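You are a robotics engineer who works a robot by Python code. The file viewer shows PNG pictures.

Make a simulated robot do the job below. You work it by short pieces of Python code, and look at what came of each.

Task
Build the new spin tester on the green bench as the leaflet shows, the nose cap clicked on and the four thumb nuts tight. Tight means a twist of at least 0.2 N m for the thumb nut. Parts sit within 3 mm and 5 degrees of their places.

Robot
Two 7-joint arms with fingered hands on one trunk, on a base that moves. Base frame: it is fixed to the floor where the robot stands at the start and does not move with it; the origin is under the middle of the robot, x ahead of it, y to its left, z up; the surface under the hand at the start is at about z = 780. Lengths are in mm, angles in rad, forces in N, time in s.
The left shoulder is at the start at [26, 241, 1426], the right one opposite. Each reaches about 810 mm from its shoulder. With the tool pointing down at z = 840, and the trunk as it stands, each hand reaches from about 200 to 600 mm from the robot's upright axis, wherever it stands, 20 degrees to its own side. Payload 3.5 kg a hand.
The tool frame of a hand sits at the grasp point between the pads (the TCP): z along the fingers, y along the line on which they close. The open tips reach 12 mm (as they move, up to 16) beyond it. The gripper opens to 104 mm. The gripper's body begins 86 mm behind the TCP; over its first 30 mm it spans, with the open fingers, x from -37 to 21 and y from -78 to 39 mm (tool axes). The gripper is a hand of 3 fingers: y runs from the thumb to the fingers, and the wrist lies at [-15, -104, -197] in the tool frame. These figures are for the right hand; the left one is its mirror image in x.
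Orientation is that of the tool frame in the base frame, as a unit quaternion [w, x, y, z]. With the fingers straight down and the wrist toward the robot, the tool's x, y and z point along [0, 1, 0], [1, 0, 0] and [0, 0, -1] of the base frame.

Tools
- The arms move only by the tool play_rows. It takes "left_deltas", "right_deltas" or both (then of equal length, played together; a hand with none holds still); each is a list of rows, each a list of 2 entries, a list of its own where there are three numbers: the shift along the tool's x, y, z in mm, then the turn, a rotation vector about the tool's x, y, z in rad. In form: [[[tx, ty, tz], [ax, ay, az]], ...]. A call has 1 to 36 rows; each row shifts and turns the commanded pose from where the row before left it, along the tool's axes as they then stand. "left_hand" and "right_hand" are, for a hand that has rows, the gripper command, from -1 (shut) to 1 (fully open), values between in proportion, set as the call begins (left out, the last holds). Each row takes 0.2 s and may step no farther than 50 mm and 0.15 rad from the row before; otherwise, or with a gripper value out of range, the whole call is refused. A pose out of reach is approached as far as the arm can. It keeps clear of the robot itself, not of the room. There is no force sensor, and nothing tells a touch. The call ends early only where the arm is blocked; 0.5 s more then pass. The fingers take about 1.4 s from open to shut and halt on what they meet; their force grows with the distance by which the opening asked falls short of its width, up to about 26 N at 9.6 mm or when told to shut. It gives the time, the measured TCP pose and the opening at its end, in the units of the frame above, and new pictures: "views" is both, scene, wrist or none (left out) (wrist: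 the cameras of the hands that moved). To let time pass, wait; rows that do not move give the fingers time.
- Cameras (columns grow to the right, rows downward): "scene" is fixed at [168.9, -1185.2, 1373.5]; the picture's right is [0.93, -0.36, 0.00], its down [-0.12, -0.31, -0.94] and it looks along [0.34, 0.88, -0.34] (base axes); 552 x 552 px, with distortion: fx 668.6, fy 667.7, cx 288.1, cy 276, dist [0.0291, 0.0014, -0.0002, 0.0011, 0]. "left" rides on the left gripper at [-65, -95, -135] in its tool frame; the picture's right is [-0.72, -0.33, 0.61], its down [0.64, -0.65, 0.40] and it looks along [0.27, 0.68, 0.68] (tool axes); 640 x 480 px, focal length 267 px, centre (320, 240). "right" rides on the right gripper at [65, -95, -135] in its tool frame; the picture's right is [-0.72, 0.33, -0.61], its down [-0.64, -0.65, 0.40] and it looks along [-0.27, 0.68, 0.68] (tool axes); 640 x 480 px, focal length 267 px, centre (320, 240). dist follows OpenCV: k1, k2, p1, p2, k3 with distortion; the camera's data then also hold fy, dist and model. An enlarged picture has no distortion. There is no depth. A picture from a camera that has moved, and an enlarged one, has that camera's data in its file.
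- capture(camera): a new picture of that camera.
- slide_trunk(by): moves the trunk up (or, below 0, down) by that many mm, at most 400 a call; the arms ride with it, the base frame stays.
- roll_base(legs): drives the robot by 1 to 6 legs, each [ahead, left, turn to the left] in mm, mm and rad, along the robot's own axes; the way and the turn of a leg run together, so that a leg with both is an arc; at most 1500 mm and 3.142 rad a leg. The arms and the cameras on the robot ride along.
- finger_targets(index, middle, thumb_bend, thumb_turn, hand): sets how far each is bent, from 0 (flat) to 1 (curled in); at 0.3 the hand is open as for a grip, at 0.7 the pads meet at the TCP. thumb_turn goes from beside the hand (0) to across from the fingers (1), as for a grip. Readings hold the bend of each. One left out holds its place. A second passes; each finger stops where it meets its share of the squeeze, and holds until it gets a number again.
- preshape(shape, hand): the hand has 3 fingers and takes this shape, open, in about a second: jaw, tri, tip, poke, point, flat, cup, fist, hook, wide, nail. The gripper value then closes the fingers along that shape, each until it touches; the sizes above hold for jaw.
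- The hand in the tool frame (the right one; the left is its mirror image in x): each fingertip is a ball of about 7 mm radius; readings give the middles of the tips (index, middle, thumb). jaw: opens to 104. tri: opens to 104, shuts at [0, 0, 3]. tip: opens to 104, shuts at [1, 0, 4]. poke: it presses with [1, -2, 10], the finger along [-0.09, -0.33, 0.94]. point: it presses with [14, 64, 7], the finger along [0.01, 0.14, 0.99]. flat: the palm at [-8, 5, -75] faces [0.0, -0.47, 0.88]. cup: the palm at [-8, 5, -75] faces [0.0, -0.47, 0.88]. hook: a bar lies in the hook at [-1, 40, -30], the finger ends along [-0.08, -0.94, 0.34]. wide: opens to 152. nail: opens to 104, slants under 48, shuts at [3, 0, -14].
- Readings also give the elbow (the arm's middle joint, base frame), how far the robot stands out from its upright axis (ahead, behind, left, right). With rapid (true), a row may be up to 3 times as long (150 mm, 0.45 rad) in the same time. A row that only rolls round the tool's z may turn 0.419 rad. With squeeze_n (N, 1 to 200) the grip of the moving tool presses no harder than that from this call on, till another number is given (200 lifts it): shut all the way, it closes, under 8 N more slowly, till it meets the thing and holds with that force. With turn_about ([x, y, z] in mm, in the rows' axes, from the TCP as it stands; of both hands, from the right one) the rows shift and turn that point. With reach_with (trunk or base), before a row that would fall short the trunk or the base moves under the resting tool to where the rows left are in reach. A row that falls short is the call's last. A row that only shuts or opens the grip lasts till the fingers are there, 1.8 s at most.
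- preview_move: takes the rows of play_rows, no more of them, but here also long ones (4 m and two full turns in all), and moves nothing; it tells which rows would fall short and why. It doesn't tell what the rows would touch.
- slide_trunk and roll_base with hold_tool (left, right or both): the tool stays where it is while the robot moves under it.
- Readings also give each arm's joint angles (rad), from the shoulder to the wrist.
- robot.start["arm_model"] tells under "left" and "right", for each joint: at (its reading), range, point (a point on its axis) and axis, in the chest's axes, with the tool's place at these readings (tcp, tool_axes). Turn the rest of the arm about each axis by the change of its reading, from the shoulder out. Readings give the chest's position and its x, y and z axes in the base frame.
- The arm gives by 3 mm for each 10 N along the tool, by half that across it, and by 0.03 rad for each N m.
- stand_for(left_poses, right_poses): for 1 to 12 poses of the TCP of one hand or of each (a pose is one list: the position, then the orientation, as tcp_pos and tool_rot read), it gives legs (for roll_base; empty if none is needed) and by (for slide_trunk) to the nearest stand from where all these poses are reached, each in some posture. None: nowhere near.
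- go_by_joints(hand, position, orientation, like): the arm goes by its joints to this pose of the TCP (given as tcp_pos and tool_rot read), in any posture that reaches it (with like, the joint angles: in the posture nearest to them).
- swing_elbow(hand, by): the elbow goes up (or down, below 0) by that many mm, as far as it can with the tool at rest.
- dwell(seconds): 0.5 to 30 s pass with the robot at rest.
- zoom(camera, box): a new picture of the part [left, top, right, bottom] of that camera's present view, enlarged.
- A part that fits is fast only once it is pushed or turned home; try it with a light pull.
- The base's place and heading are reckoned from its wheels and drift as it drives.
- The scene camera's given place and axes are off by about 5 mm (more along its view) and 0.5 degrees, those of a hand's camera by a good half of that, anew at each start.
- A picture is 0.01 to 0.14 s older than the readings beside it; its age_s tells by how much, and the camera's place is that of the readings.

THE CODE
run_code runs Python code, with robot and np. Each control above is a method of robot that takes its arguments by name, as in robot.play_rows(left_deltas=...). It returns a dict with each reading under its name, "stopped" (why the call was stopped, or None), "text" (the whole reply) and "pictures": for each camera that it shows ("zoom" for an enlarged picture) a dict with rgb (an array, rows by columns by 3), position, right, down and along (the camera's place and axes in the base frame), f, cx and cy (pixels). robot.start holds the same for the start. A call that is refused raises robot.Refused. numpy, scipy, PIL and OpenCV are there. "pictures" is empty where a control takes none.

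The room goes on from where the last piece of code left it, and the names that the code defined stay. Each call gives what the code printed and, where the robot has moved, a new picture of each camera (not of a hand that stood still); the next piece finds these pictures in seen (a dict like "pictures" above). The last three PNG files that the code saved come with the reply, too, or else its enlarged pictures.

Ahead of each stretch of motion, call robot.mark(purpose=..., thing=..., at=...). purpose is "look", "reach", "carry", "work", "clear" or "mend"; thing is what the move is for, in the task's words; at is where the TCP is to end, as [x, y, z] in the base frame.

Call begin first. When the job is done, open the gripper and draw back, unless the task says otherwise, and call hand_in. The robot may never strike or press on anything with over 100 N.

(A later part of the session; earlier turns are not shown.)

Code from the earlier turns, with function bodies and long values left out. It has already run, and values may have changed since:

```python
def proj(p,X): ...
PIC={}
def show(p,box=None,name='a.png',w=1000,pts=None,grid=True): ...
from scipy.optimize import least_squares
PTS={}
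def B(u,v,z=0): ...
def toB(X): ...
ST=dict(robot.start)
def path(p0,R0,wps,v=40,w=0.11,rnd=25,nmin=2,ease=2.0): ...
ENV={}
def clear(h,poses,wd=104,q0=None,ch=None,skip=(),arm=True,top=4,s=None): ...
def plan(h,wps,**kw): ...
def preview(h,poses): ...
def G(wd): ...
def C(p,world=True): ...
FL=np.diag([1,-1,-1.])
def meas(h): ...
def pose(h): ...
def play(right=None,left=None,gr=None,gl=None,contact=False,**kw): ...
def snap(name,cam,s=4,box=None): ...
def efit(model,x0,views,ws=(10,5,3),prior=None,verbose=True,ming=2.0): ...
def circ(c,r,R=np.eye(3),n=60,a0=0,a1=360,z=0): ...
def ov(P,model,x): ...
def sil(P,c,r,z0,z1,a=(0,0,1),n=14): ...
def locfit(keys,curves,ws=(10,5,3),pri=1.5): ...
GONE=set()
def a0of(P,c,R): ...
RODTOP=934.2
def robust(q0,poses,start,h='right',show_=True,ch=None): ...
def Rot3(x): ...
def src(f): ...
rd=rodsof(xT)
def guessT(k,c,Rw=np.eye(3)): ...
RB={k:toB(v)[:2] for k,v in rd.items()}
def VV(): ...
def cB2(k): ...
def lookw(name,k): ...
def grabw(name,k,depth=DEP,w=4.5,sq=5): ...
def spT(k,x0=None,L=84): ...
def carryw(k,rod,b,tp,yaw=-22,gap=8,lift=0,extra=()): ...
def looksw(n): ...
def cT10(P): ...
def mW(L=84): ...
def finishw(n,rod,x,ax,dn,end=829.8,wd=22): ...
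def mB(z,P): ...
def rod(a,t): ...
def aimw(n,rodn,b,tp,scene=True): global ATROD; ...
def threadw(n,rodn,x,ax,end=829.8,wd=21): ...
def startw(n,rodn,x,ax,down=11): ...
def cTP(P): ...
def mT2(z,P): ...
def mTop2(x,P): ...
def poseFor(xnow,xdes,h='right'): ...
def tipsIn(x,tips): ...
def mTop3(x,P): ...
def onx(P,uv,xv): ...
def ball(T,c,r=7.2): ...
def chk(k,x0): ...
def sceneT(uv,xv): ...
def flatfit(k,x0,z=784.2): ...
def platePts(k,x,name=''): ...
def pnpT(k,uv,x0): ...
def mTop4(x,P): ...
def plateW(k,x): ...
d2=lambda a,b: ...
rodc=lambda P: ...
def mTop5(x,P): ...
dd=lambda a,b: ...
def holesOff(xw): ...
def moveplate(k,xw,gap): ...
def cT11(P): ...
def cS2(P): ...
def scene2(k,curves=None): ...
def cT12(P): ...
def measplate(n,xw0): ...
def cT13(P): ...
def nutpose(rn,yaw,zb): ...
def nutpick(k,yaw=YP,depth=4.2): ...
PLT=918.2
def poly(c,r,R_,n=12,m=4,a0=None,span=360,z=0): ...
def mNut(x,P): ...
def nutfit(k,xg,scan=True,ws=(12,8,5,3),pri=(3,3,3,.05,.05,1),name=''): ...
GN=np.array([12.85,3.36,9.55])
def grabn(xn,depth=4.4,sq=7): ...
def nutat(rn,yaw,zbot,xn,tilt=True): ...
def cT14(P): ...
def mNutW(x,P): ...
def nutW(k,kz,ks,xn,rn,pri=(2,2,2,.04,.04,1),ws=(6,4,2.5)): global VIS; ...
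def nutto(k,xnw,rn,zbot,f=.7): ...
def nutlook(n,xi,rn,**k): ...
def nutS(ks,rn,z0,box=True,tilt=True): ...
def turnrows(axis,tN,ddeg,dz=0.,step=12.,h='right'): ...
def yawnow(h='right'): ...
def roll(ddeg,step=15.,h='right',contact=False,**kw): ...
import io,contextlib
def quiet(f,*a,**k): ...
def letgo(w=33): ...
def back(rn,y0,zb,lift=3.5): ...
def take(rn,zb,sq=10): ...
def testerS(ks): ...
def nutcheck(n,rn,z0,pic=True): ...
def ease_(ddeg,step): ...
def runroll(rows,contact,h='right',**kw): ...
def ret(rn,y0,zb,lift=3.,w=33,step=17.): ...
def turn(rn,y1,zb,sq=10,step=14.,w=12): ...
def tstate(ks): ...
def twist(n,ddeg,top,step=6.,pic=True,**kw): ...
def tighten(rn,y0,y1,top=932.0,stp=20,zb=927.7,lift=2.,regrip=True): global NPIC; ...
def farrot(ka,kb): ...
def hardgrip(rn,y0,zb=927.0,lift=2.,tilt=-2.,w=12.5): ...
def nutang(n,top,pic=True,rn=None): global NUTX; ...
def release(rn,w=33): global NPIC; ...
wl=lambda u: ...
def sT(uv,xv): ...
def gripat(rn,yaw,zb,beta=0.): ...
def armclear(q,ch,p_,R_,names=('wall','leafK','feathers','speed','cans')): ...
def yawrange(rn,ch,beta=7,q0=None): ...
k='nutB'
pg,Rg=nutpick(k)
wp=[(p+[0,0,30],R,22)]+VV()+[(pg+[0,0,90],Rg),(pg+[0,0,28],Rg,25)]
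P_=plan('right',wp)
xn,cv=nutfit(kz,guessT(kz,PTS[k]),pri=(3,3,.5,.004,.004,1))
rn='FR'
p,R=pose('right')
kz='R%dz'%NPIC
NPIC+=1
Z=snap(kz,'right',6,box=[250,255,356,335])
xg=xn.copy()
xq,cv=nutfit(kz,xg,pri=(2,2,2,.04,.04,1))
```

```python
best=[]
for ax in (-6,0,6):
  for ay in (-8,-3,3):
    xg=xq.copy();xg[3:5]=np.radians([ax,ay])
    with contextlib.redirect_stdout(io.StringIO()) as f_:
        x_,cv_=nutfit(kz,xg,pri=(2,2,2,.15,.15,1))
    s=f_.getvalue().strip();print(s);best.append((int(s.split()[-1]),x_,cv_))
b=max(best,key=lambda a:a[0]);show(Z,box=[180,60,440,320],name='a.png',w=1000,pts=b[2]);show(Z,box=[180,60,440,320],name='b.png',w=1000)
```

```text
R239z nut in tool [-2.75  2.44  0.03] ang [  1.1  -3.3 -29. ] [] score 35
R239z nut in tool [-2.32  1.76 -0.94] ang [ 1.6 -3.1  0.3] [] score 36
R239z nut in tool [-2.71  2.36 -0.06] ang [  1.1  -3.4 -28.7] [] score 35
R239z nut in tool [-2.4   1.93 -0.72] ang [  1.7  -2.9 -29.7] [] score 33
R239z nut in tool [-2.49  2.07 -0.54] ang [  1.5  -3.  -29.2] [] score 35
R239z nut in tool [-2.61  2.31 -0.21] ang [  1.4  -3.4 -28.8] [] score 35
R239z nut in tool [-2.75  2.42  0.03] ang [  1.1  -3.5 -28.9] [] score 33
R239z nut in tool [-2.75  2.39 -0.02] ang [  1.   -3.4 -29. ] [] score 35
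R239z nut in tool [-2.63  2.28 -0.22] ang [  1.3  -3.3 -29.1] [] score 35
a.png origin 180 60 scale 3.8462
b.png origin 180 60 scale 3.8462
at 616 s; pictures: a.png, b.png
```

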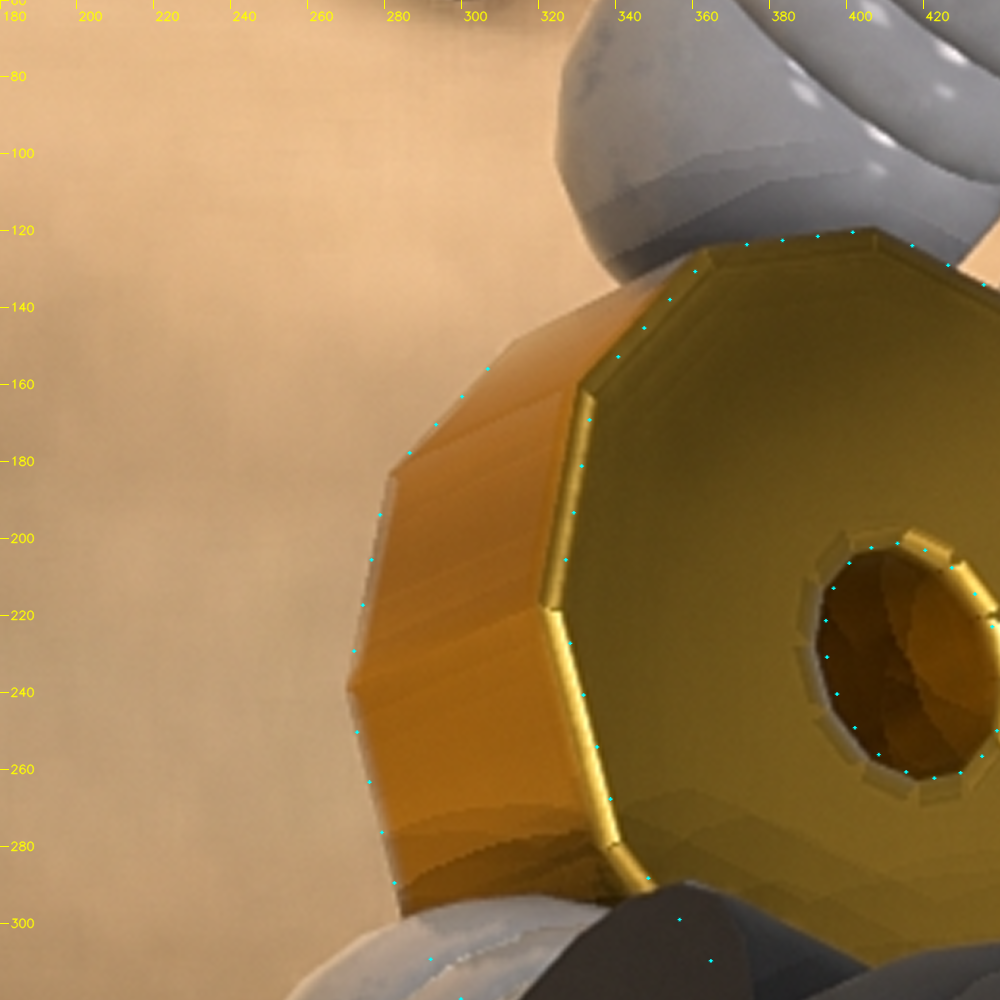

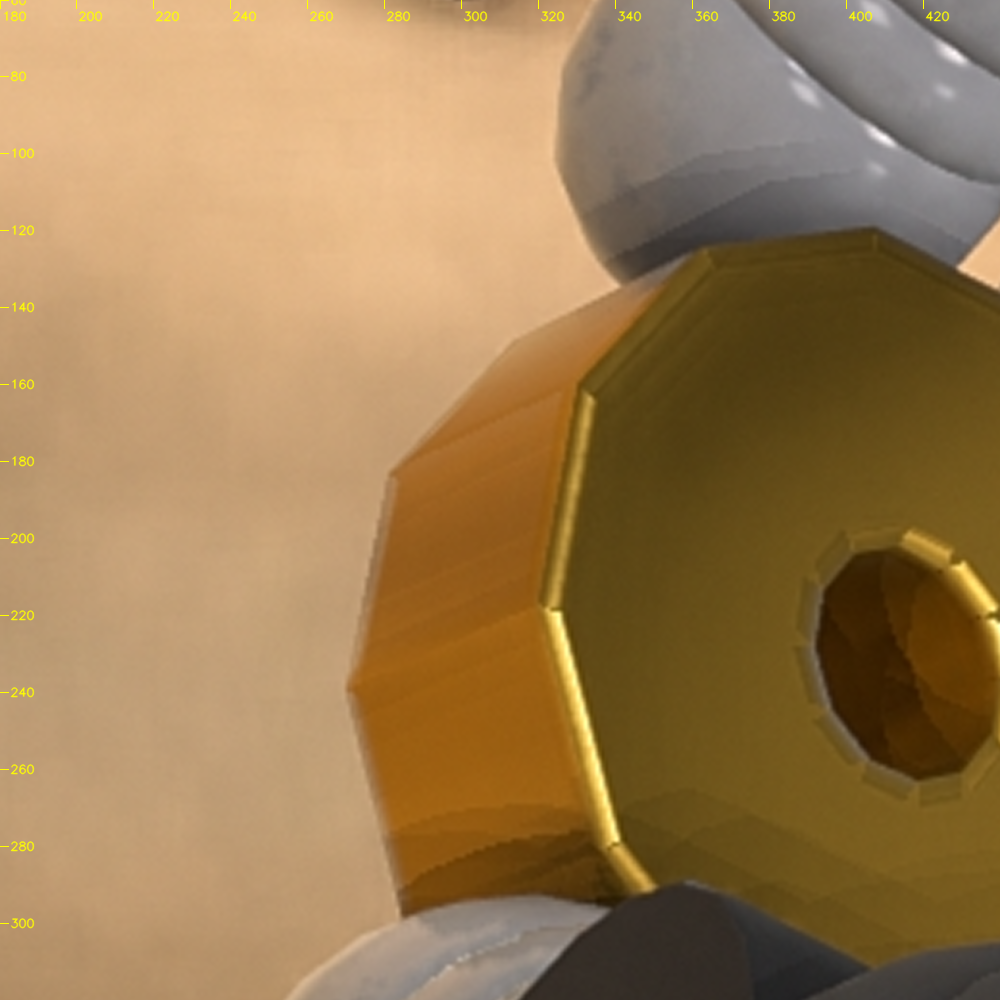

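```python
xq=b[1].copy();xq[:3]=FL.T@[-2.45,2.0,-.6];xq[3:5]=np.radians([1.4,-3.2])
GONE.add('nutB');ENV.pop('nutB');ATROD='FR';rn='FR'
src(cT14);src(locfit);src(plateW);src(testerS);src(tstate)
print([ (k,PIC[k]['rgb'].shape) for k in PIC if k.startswith('R20') or k.startswith('R19')][:40])
pt,Rt=nutat(rn,0,RODTOP+7,xq);p,R=pose('right')
wp=[(np.r_[p[:2],940],R)]+VV()[::-1]+[(pt+[-8,-12,22],Rt),(pt,Rt,12)]
P_=plan('right',wp);robust(np.array(ST['right_joint angles']),P_,(p,R));clear('right',P_,wd=22);preview('right',P_)
```

```text
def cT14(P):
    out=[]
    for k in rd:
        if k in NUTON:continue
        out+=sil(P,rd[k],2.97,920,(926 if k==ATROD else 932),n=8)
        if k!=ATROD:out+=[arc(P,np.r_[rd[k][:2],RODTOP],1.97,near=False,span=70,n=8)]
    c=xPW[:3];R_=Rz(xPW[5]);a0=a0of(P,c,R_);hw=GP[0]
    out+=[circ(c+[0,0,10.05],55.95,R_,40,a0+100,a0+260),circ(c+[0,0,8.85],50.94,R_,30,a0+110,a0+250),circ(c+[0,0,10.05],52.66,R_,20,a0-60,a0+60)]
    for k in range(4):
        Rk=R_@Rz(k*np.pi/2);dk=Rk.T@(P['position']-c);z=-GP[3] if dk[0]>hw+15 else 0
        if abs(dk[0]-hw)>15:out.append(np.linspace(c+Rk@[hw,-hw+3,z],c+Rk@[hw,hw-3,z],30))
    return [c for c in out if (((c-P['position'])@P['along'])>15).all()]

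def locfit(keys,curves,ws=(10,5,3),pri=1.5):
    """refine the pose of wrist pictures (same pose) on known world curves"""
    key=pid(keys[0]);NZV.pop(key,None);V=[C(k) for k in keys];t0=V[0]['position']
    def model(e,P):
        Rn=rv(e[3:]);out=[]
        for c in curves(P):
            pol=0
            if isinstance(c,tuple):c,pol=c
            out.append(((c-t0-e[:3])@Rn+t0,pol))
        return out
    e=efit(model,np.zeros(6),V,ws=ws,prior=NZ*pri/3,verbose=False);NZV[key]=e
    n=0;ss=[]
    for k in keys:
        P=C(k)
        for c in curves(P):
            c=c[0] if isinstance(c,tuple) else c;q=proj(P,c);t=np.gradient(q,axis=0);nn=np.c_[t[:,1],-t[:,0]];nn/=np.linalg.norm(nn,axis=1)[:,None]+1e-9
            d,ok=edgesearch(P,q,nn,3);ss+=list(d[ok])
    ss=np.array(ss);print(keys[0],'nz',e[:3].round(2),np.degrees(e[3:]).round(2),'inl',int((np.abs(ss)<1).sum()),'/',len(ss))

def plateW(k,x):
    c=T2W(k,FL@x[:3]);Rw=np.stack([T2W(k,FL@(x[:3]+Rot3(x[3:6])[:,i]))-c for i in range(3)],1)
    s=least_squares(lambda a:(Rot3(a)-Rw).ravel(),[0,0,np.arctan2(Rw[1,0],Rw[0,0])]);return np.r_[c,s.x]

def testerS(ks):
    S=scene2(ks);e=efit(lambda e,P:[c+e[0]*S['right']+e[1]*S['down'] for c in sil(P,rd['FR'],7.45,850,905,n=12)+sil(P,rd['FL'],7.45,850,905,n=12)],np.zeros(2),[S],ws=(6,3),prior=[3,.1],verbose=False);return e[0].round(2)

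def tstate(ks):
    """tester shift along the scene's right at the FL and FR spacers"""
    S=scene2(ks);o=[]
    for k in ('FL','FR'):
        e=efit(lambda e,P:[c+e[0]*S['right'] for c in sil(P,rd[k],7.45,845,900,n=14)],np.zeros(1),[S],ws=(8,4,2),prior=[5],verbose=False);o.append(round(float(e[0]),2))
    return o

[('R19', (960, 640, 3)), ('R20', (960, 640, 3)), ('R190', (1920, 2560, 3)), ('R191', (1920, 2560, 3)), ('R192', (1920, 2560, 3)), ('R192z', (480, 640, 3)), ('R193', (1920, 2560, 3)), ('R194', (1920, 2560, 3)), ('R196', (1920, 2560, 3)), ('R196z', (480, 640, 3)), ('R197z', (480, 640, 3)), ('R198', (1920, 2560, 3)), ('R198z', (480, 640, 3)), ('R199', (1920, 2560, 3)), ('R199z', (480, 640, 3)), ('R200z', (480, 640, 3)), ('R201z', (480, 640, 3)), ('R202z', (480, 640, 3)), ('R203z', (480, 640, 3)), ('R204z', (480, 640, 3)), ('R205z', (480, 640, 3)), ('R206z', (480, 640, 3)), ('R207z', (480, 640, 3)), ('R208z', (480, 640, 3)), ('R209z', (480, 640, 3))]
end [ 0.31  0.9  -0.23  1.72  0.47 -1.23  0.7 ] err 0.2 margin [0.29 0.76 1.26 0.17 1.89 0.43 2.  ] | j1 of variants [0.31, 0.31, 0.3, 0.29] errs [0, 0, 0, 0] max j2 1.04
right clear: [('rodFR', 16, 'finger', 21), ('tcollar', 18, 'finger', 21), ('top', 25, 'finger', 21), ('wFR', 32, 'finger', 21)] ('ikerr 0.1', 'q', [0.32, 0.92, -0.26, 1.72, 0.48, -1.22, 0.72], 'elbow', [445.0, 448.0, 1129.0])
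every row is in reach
at 616 s; pictures: scene
```

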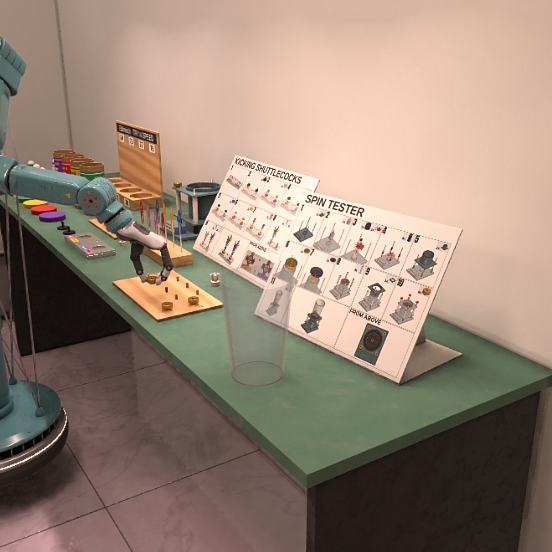

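```python
robot.mark(purpose='carry',thing='thumb nut',at=[float(v) for v in nutat(rn,0,PLT+4,xq)[0]])
play(right=P_)
def lookn(rn,xq,wide=True):
    global NPIC
    n=NPIC;NPIC+=1;k='R%d'%n;kz=k+'z';ks='S%d'%n
    snap(k,'right',4);snap(kz,'right',6,box=[250,255,356,335]);snap(ks,'scene',6,box=[150,130,242,222])
    locfit([k,kz],cT14);return k,kz,ks
k,kz,ks=lookn(rn,xq)
xw,xi=nutW(k,kz,ks,xq,rn)
show(C(k),name='b.png',w=1200,pts=[proj(C(k),c) for c in cT14(C(k))])
```

```text
right meas-cmd [ 1.1 -0.8 -1.1] [-0.   -0.07 -0.35]
right t 620.4 tcp [630.36 753.65 953.58] benchW [779.3 620.5 953.6] yaw/tilt [-0.25 -1.46 -3.21] w 19.3 q [0.297, 0.876, -0.202, 1.714, 0.457, -1.232, 0.675] elbowB [ 444.  454. 1120.] tips [[5.4, 17.9, 3.7], [-11.0, 15.4, 3.9], [-0.2, -16.4, 3.4]]
R240 nz [-1.29  0.17  0.84] [ 0.26  0.03 -0.1 ] inl 180 / 205
fit [626.48 773.94 955.11   0.02  -0.1    2.07] inliers 26 of 164 rms 0.73
bottom off [ 1.87 -0.45] top off [ 0.49 -0.38] bottom z 941.18 above tip 6.98
in tool [-2.37  1.86 -0.78] [-4.2 -2.5 14.3]
a.png origin 0 0 scale 1.5625
c.png origin 195 273 scale 7.1429
b.png origin 0 0 scale 0.4688
at 620 s; pictures: scene, right, a.png, c.png, b.png
```

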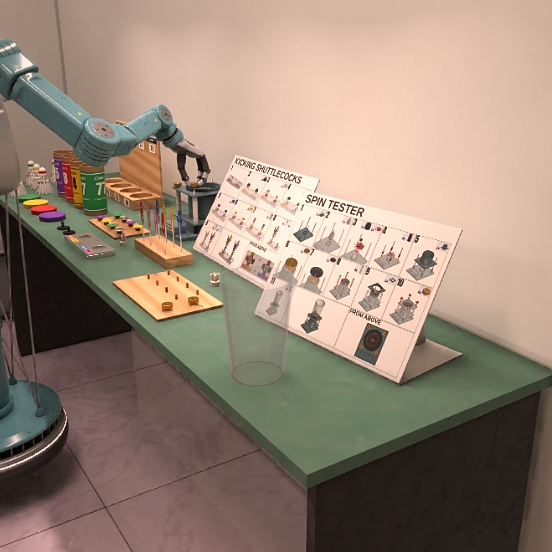

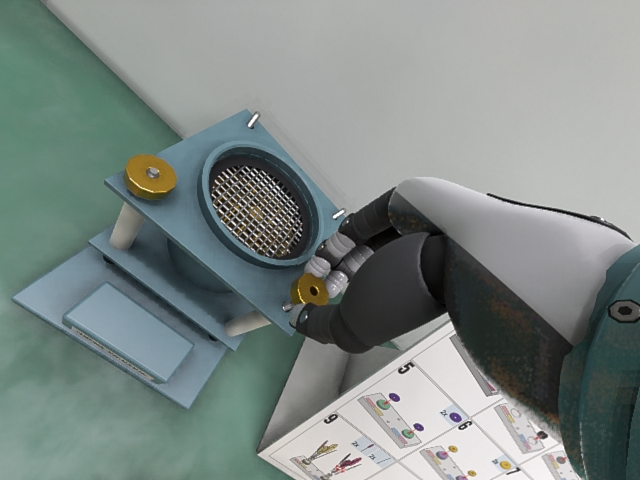

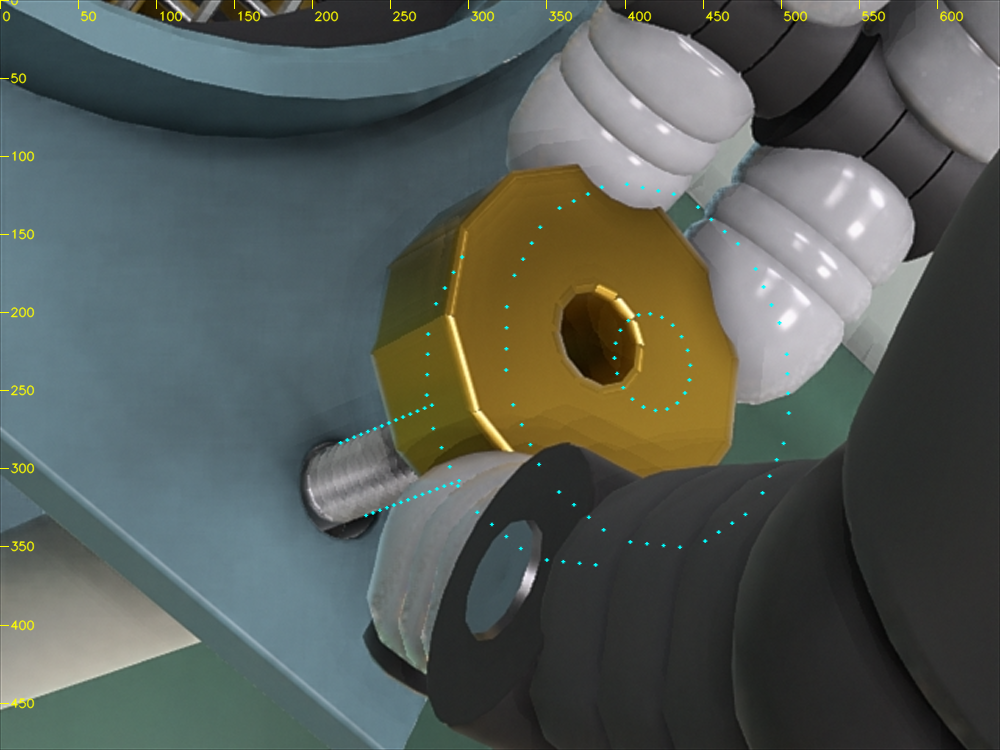

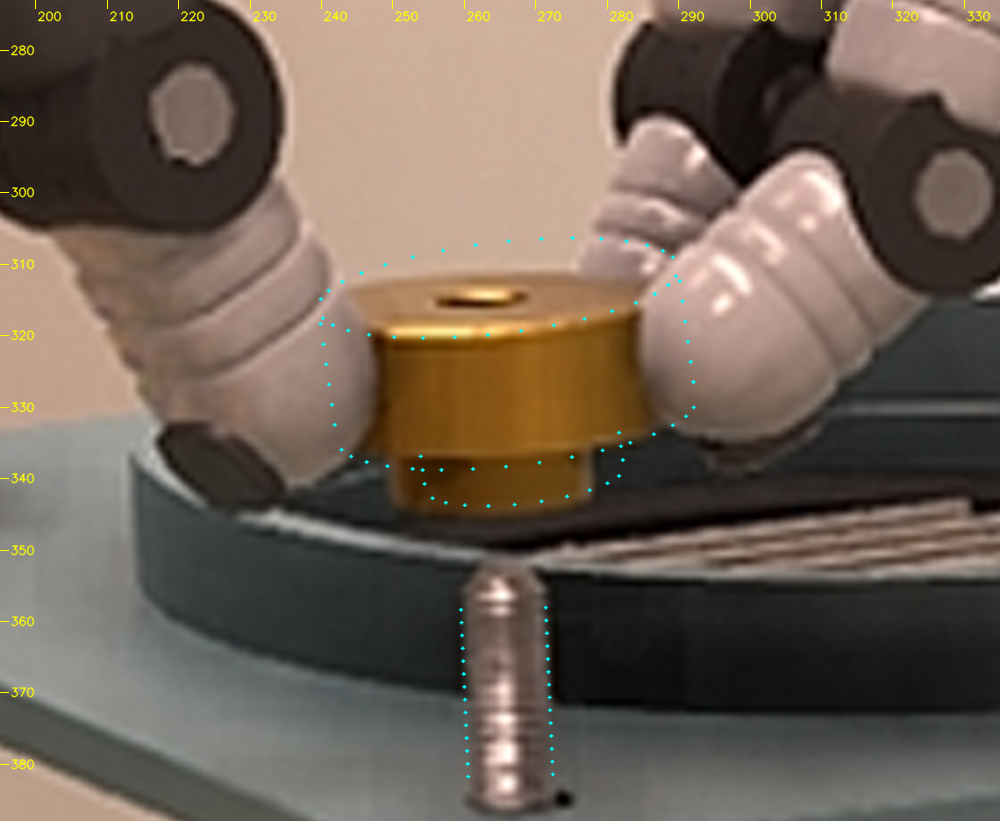

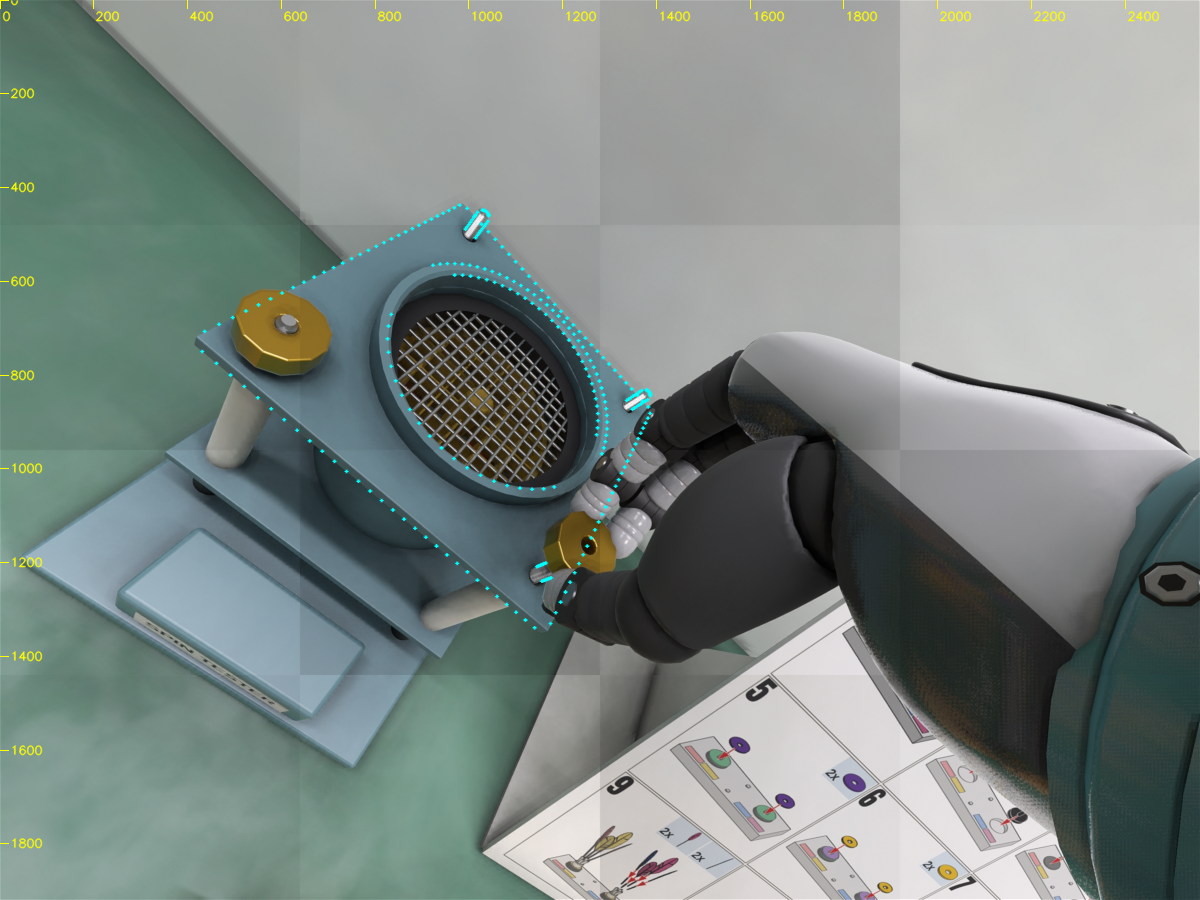

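```python
xg=xq.copy();xg[:3]=FL.T@[0.3,1.2,0.5];xg[3:5]=np.radians([0,-2])
x2,cv=nutfit(kz,xg,pri=(3,3,2,.08,.08,1),ws=(20,12,8,5,3))
xw,xi=nutW(k,kz,ks,x2,rn)
```

```text
R240z nut in tool [1.48 1.71 0.63] ang [ 3.7 -1.1  0.3] [] score 35
fit [625.46 777.56 953.51  -0.05   0.03   1.81] inliers 59 of 160 rms 0.7
bottom off [-0.27  2.8 ] top off [0.27 3.38] bottom z 939.54 above tip 5.34
in tool [1.47 1.71 0.61] [ 3.8 -0.7 -0.2]
a.png origin 0 0 scale 1.5625
c.png origin 191 275 scale 7.1429
at 620 s; pictures: a.png, c.png
```

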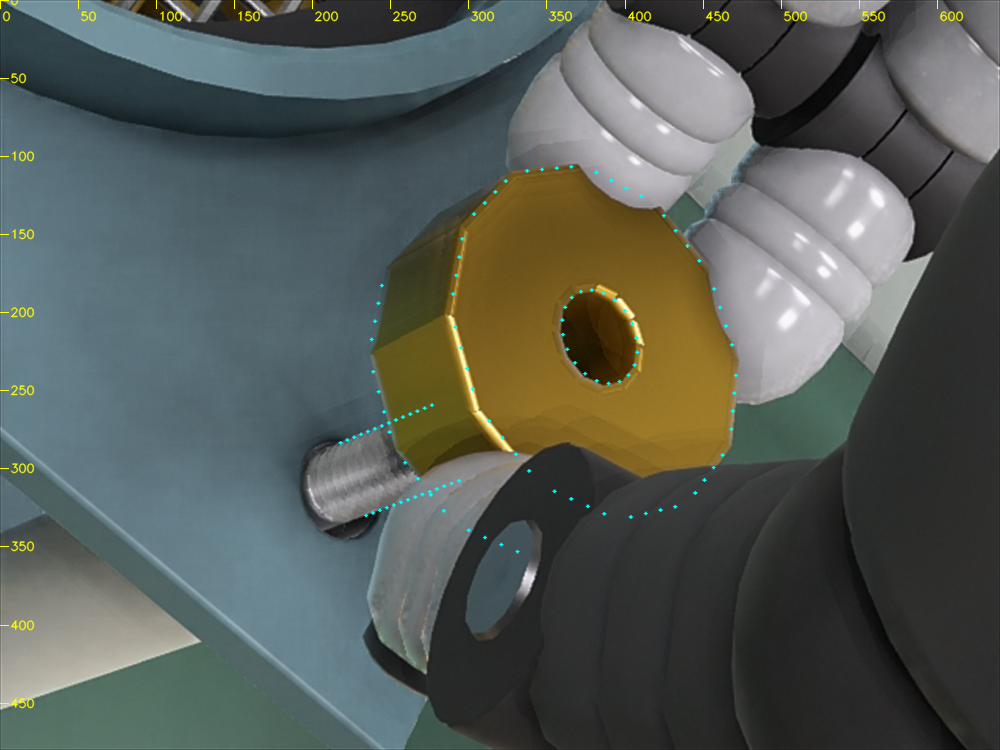

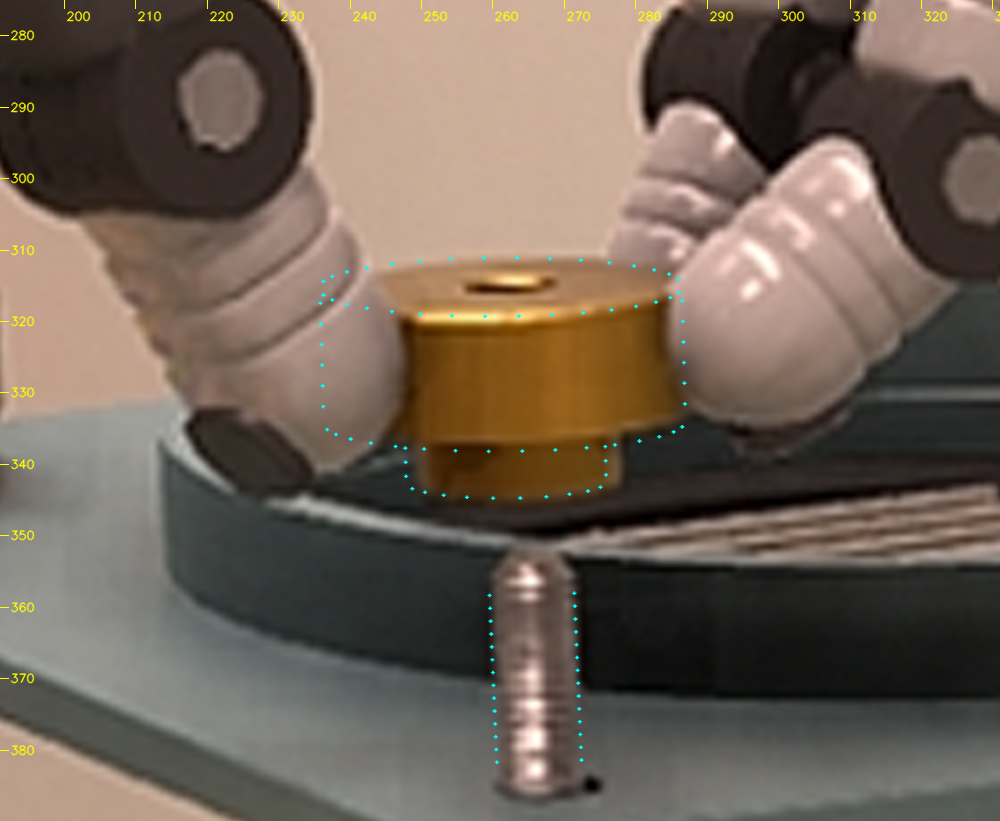

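```python
k,kz,ks=lookn(rn,x2)
x3,cv=nutfit(kz,x2,pri=(3,3,2,.08,.08,1),ws=(20,12,8,5,3))
e=nutS(ks,rn,953.5,box=False)
xw,xi=nutW(k,kz,ks,x3,rn,pri=(2,2,2,.08,.08,1),ws=(8,6,4,2.5))
print(ST['right_fingertips'],ST['right_width']);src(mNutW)
```

```text
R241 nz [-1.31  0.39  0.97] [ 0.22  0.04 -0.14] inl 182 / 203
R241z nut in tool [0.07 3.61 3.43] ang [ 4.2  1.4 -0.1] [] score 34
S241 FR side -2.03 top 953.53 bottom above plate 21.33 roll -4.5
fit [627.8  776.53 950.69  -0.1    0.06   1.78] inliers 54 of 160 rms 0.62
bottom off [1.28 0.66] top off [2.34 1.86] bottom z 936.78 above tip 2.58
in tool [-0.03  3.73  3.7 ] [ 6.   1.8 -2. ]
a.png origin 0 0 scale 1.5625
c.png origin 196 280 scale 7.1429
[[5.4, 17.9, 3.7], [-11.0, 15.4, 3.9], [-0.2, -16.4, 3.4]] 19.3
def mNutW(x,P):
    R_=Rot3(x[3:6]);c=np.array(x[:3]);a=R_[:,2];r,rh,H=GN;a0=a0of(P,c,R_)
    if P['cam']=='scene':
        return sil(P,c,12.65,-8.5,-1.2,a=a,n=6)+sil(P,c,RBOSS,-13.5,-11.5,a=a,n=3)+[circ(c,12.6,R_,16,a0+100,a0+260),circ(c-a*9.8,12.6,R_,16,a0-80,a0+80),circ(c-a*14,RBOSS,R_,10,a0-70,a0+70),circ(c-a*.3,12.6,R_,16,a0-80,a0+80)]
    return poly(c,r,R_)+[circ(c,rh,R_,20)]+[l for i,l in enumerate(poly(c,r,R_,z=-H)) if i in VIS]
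at 620 s; pictures: a.png, c.png
```

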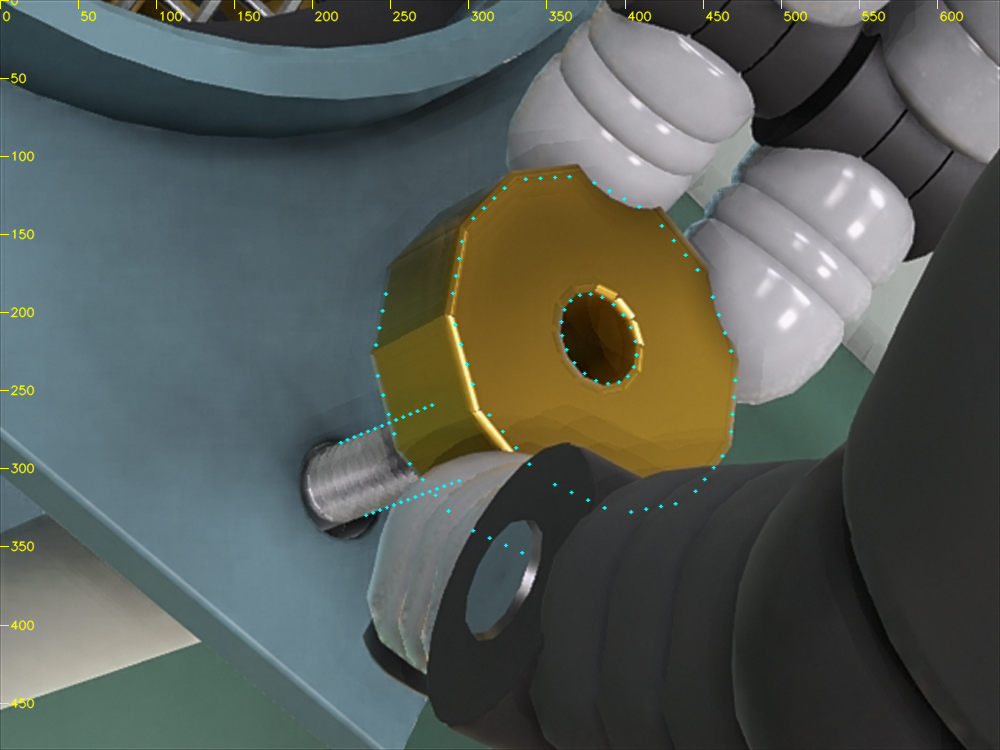

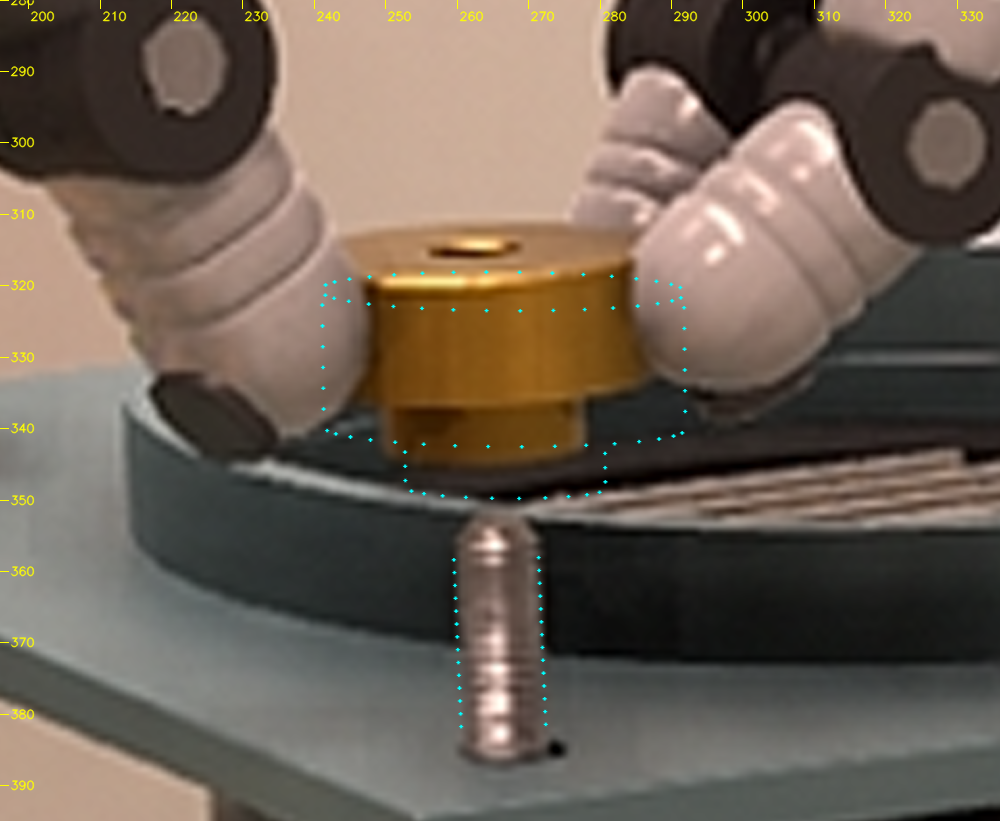

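```python
def nutJ(k,kz,ks,x0,rn,pri=(1,1,.6,.05,.05,.2),ws=(3,2,1.5),pic=True):
    global VIS
    Z=C(kz);S=scene2(ks);a0=a0of(Z,x0[:3],Rot3(x0[3:6]));VIS=[i for i in range(12) if abs(((i+.5)*30-a0+180)%360-180)<70]
    x=efit(mNutW,x0,[Z,S,S] if rn!='BR' else [Z],ws=ws,prior=pri);a=Rot3(x[3:6])[:,2];b=x[:3]-14*a
    print('bottom off',(toB(b)[:2]-RB[rn]).round(2),'top off',(toB(x[:3])[:2]-RB[rn]).round(2),'bottom z',b[2].round(2),'above tip',(b[2]-RODTOP).round(2));xi=guessT(k,x[:3],Rot3(x[3:6]));print('in tool',(FL@xi[:3]).round(2),np.degrees(xi[3:]).round(1))
    if pic:
        show(Z,name='a.png',w=900,pts=ov(Z,mNutW,x)+[proj(Z,c) for c in sil(Z,rd[rn],2.97,920,932)])
        if rn!='BR':q=np.ravel(proj(S,x[:3]));show(S,box=[q[0]-70,q[1]-40,q[0]+70,q[1]+75],name='c.png',w=900,pts=ov(S,mNutW,x)+[proj(S,c) for c in sil(S,rd[rn],2.97,920,932)])
    return x,xi
x0=plateW(k,x2);top=B(RB[rn][0]+.27,RB[rn][1]+3.38,953.6);bot=B(RB[rn][0]+.7,RB[rn][1]+2.44,939.6);a=(top-bot)/14
x0[:3]=top;s=least_squares(lambda e:Rot3([e[0],e[1],x0[5]])[:,2]-a,[0,0]);x0[3:5]=s.x
xw,xi=nutJ(k,kz,ks,x0,rn);print(GN)
```

```text
fit [625.67 777.47 953.32  -0.05  -0.05   1.78] inliers 77 of 236 rms 0.46
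bottom off [0.94 2.44] top off [0.46 3.24] bottom z 939.35 above tip 5.15
in tool [1.26 1.96 0.95] [-0.4  0.3 -2.3]
a.png origin 0 0 scale 1.4062
c.png origin 192 275 scale 6.4286
[12.85  3.36  9.55]
at 620 s; pictures: a.png, c.png
```

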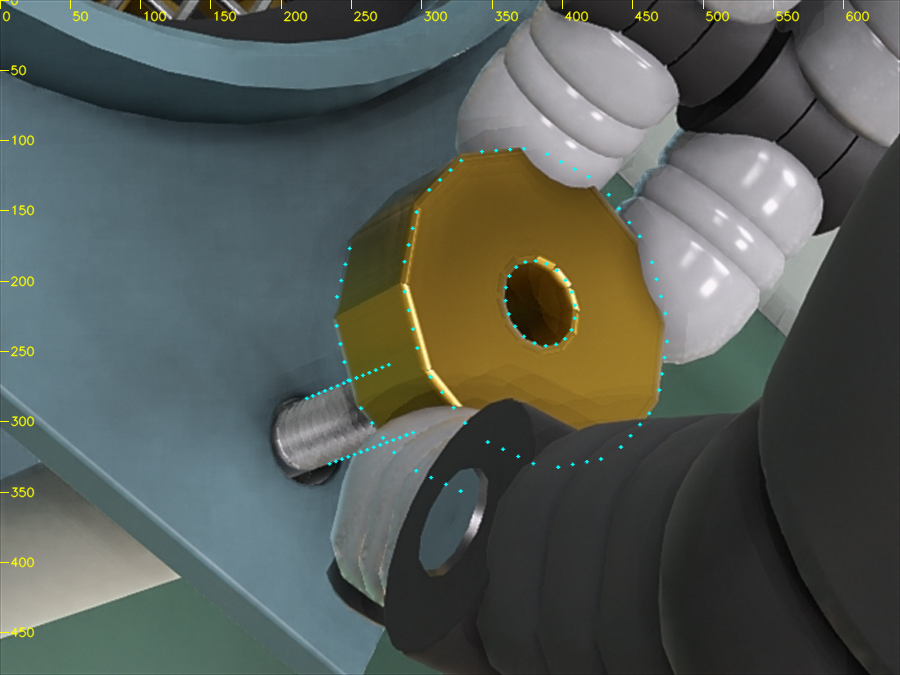

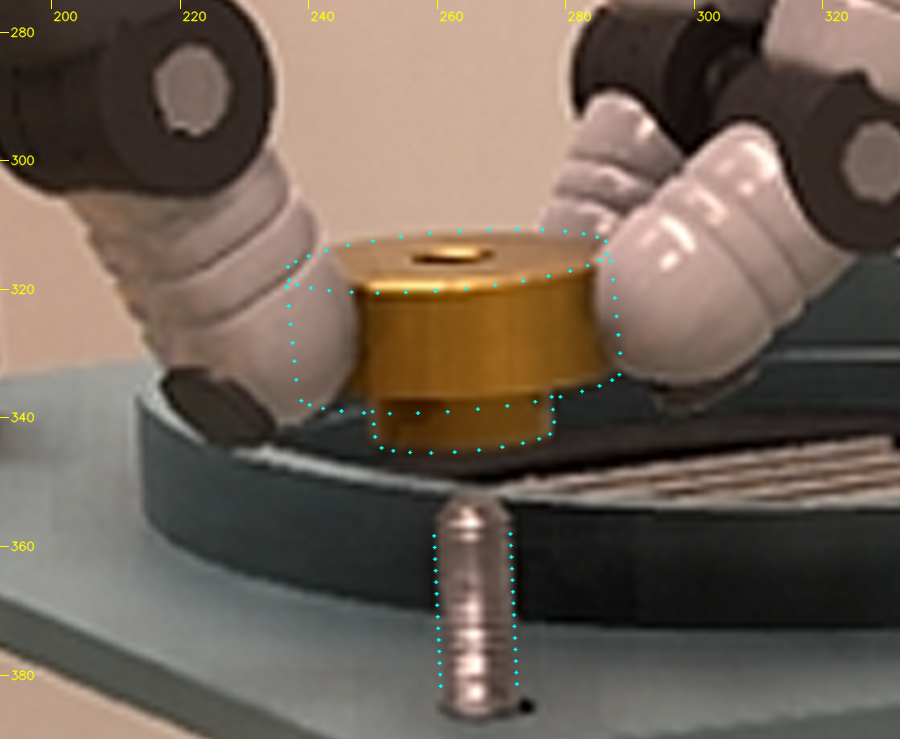

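```python
xw[2]+=.25
p1,R1=nutto(k,xw,rn,RODTOP+2.5,f=.9);p2=p1-[0,0,6.5]
print((p1-pose('right')[0]).round(2))
play(right=plan('right',[(p1,R1,3),(p2,R1,3)],rnd=1,ease=1.2),contact=True)
k,kz,ks=lookn(rn,xi)
x0=plateW(k,xi);xw,xi2=nutJ(k,kz,ks,x0,rn,ws=(6,4,2.5,1.5),pri=(1.5,1.5,.8,.05,.05,.2));print(ST['right_fingertips'])
```

```text
[ 0.12 -3.24 -2.86]
right meas-cmd [0.2 0.7 1.4] [ 0.03 -0.07 -0.1 ]
right t 621.6 tcp [630.47 750.41 944.21] benchW [778.8 617.3 944.2] yaw/tilt [-0.29  0.24 -0.22] w 21.3 q [0.283, 0.878, -0.178, 1.676, 0.524, -1.197, 0.651] elbowB [ 440.  455. 1122.] tips [[6.2, 18.2, 3.1], [-11.0, 15.4, 3.9], [-0.5, -17.7, 1.9]]
R242 nz [-2.09  2.06  0.81] [-0.01 -0.49 -0.36] inl 153 / 189
fit [624.83 775.47 946.65  -0.02   0.04   1.85] inliers 83 of 236 rms 0.48
bottom off [-1.44  1.3 ] top off [-0.79  1.47] bottom z 932.66 above tip -1.54
in tool [ 1.99  0.77 -0.72] [2.9 0.3 2.1]
a.png origin 0 0 scale 1.4062
c.png origin 192 289 scale 6.4286
[[6.2, 18.2, 3.1], [-11.0, 15.4, 3.9], [-0.5, -17.7, 1.9]]
at 622 s; pictures: scene, right, a.png, c.png
```

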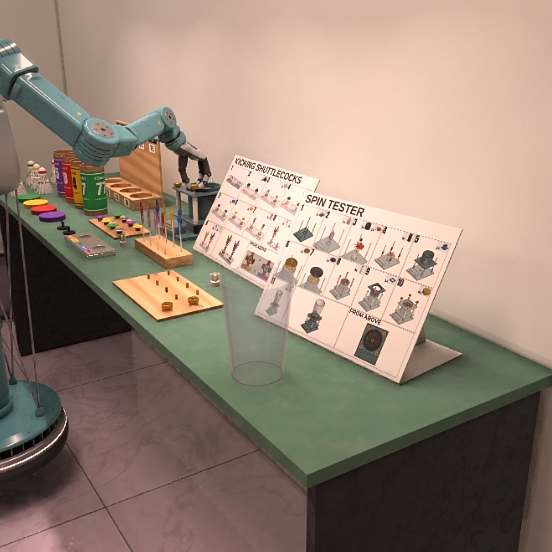

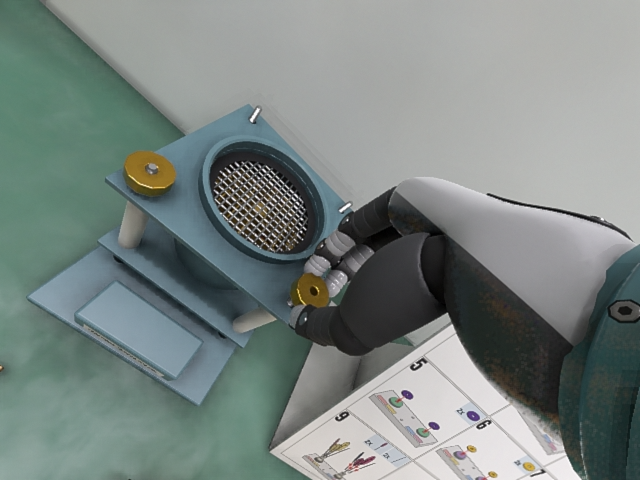

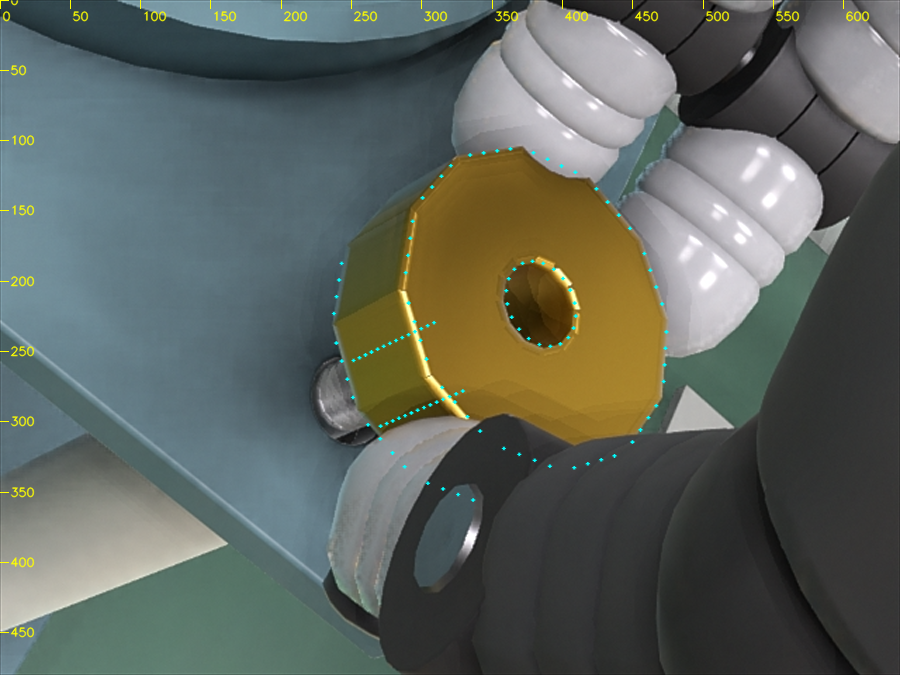

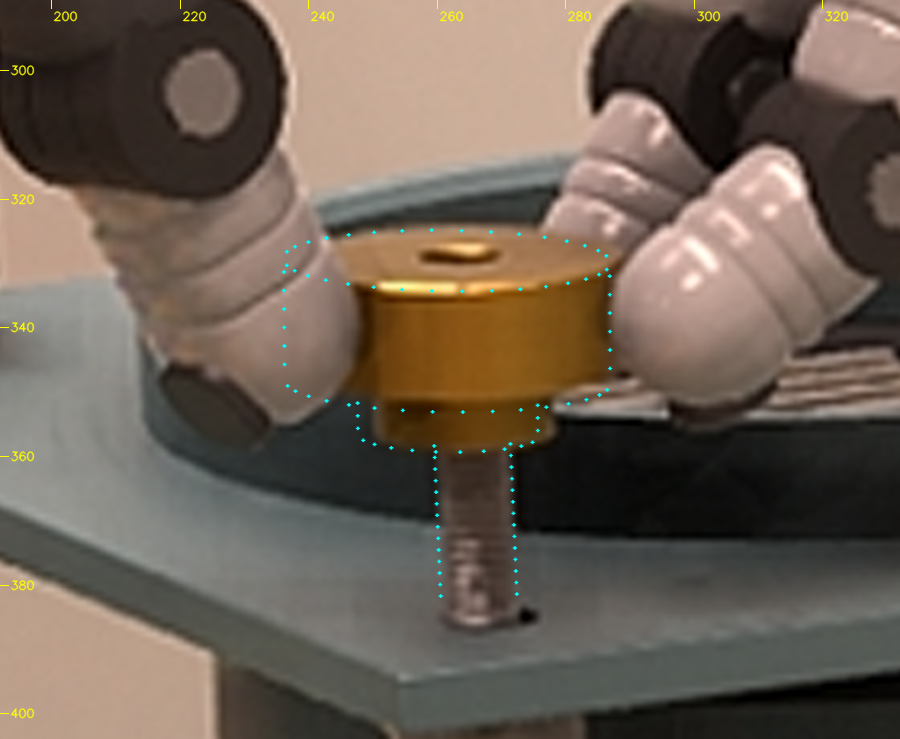

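```python
def holeoff(kz,rn,name='a.png',r=3.6):
    Z=C(kz)
    e=efit(lambda e,P:[circ(np.r_[rd[rn][:2]+e[:2],PLT],e[2],np.eye(3),40,a0of(P,rd[rn],np.eye(3))-110,a0of(P,rd[rn],np.eye(3))+110)],[0,0,r],[Z],ws=(10,6,3,2),prior=[2,2,.3],verbose=False)
    q=np.ravel(proj(Z,np.r_[rd[rn][:2],PLT]));show(Z,box=[q[0]-60,q[1]-60,q[0]+60,q[1]+60],name=name,w=700,pts=[proj(Z,circ(np.r_[rd[rn][:2]+e[:2],PLT],e[2],np.eye(3),40))]+[proj(Z,c) for c in sil(Z,rd[rn],2.97,918.2,932)])
    print(kz,e.round(2));return e
holeoff('R241z','FR','a.png');holeoff('R242z','FR','b.png')
show(C(k),name='c.png',w=1200,box=[300,300,1500,1400],pts=[proj(C(k),c) for c in cT14(C(k))])
print(meas('right')[0],pose('right')[0])
```

```text
a.png origin 158 250 scale 5.8333
R241z [-0.28  0.12  2.98]
b.png origin 193 223 scale 5.8333
R242z [-0.28 -0.14  3.69]
c.png origin 300 300 scale 1.0
[630.67 751.16 945.61] [630.47 750.41 944.21]
at 622 s; pictures: a.png, b.png, c.png
```

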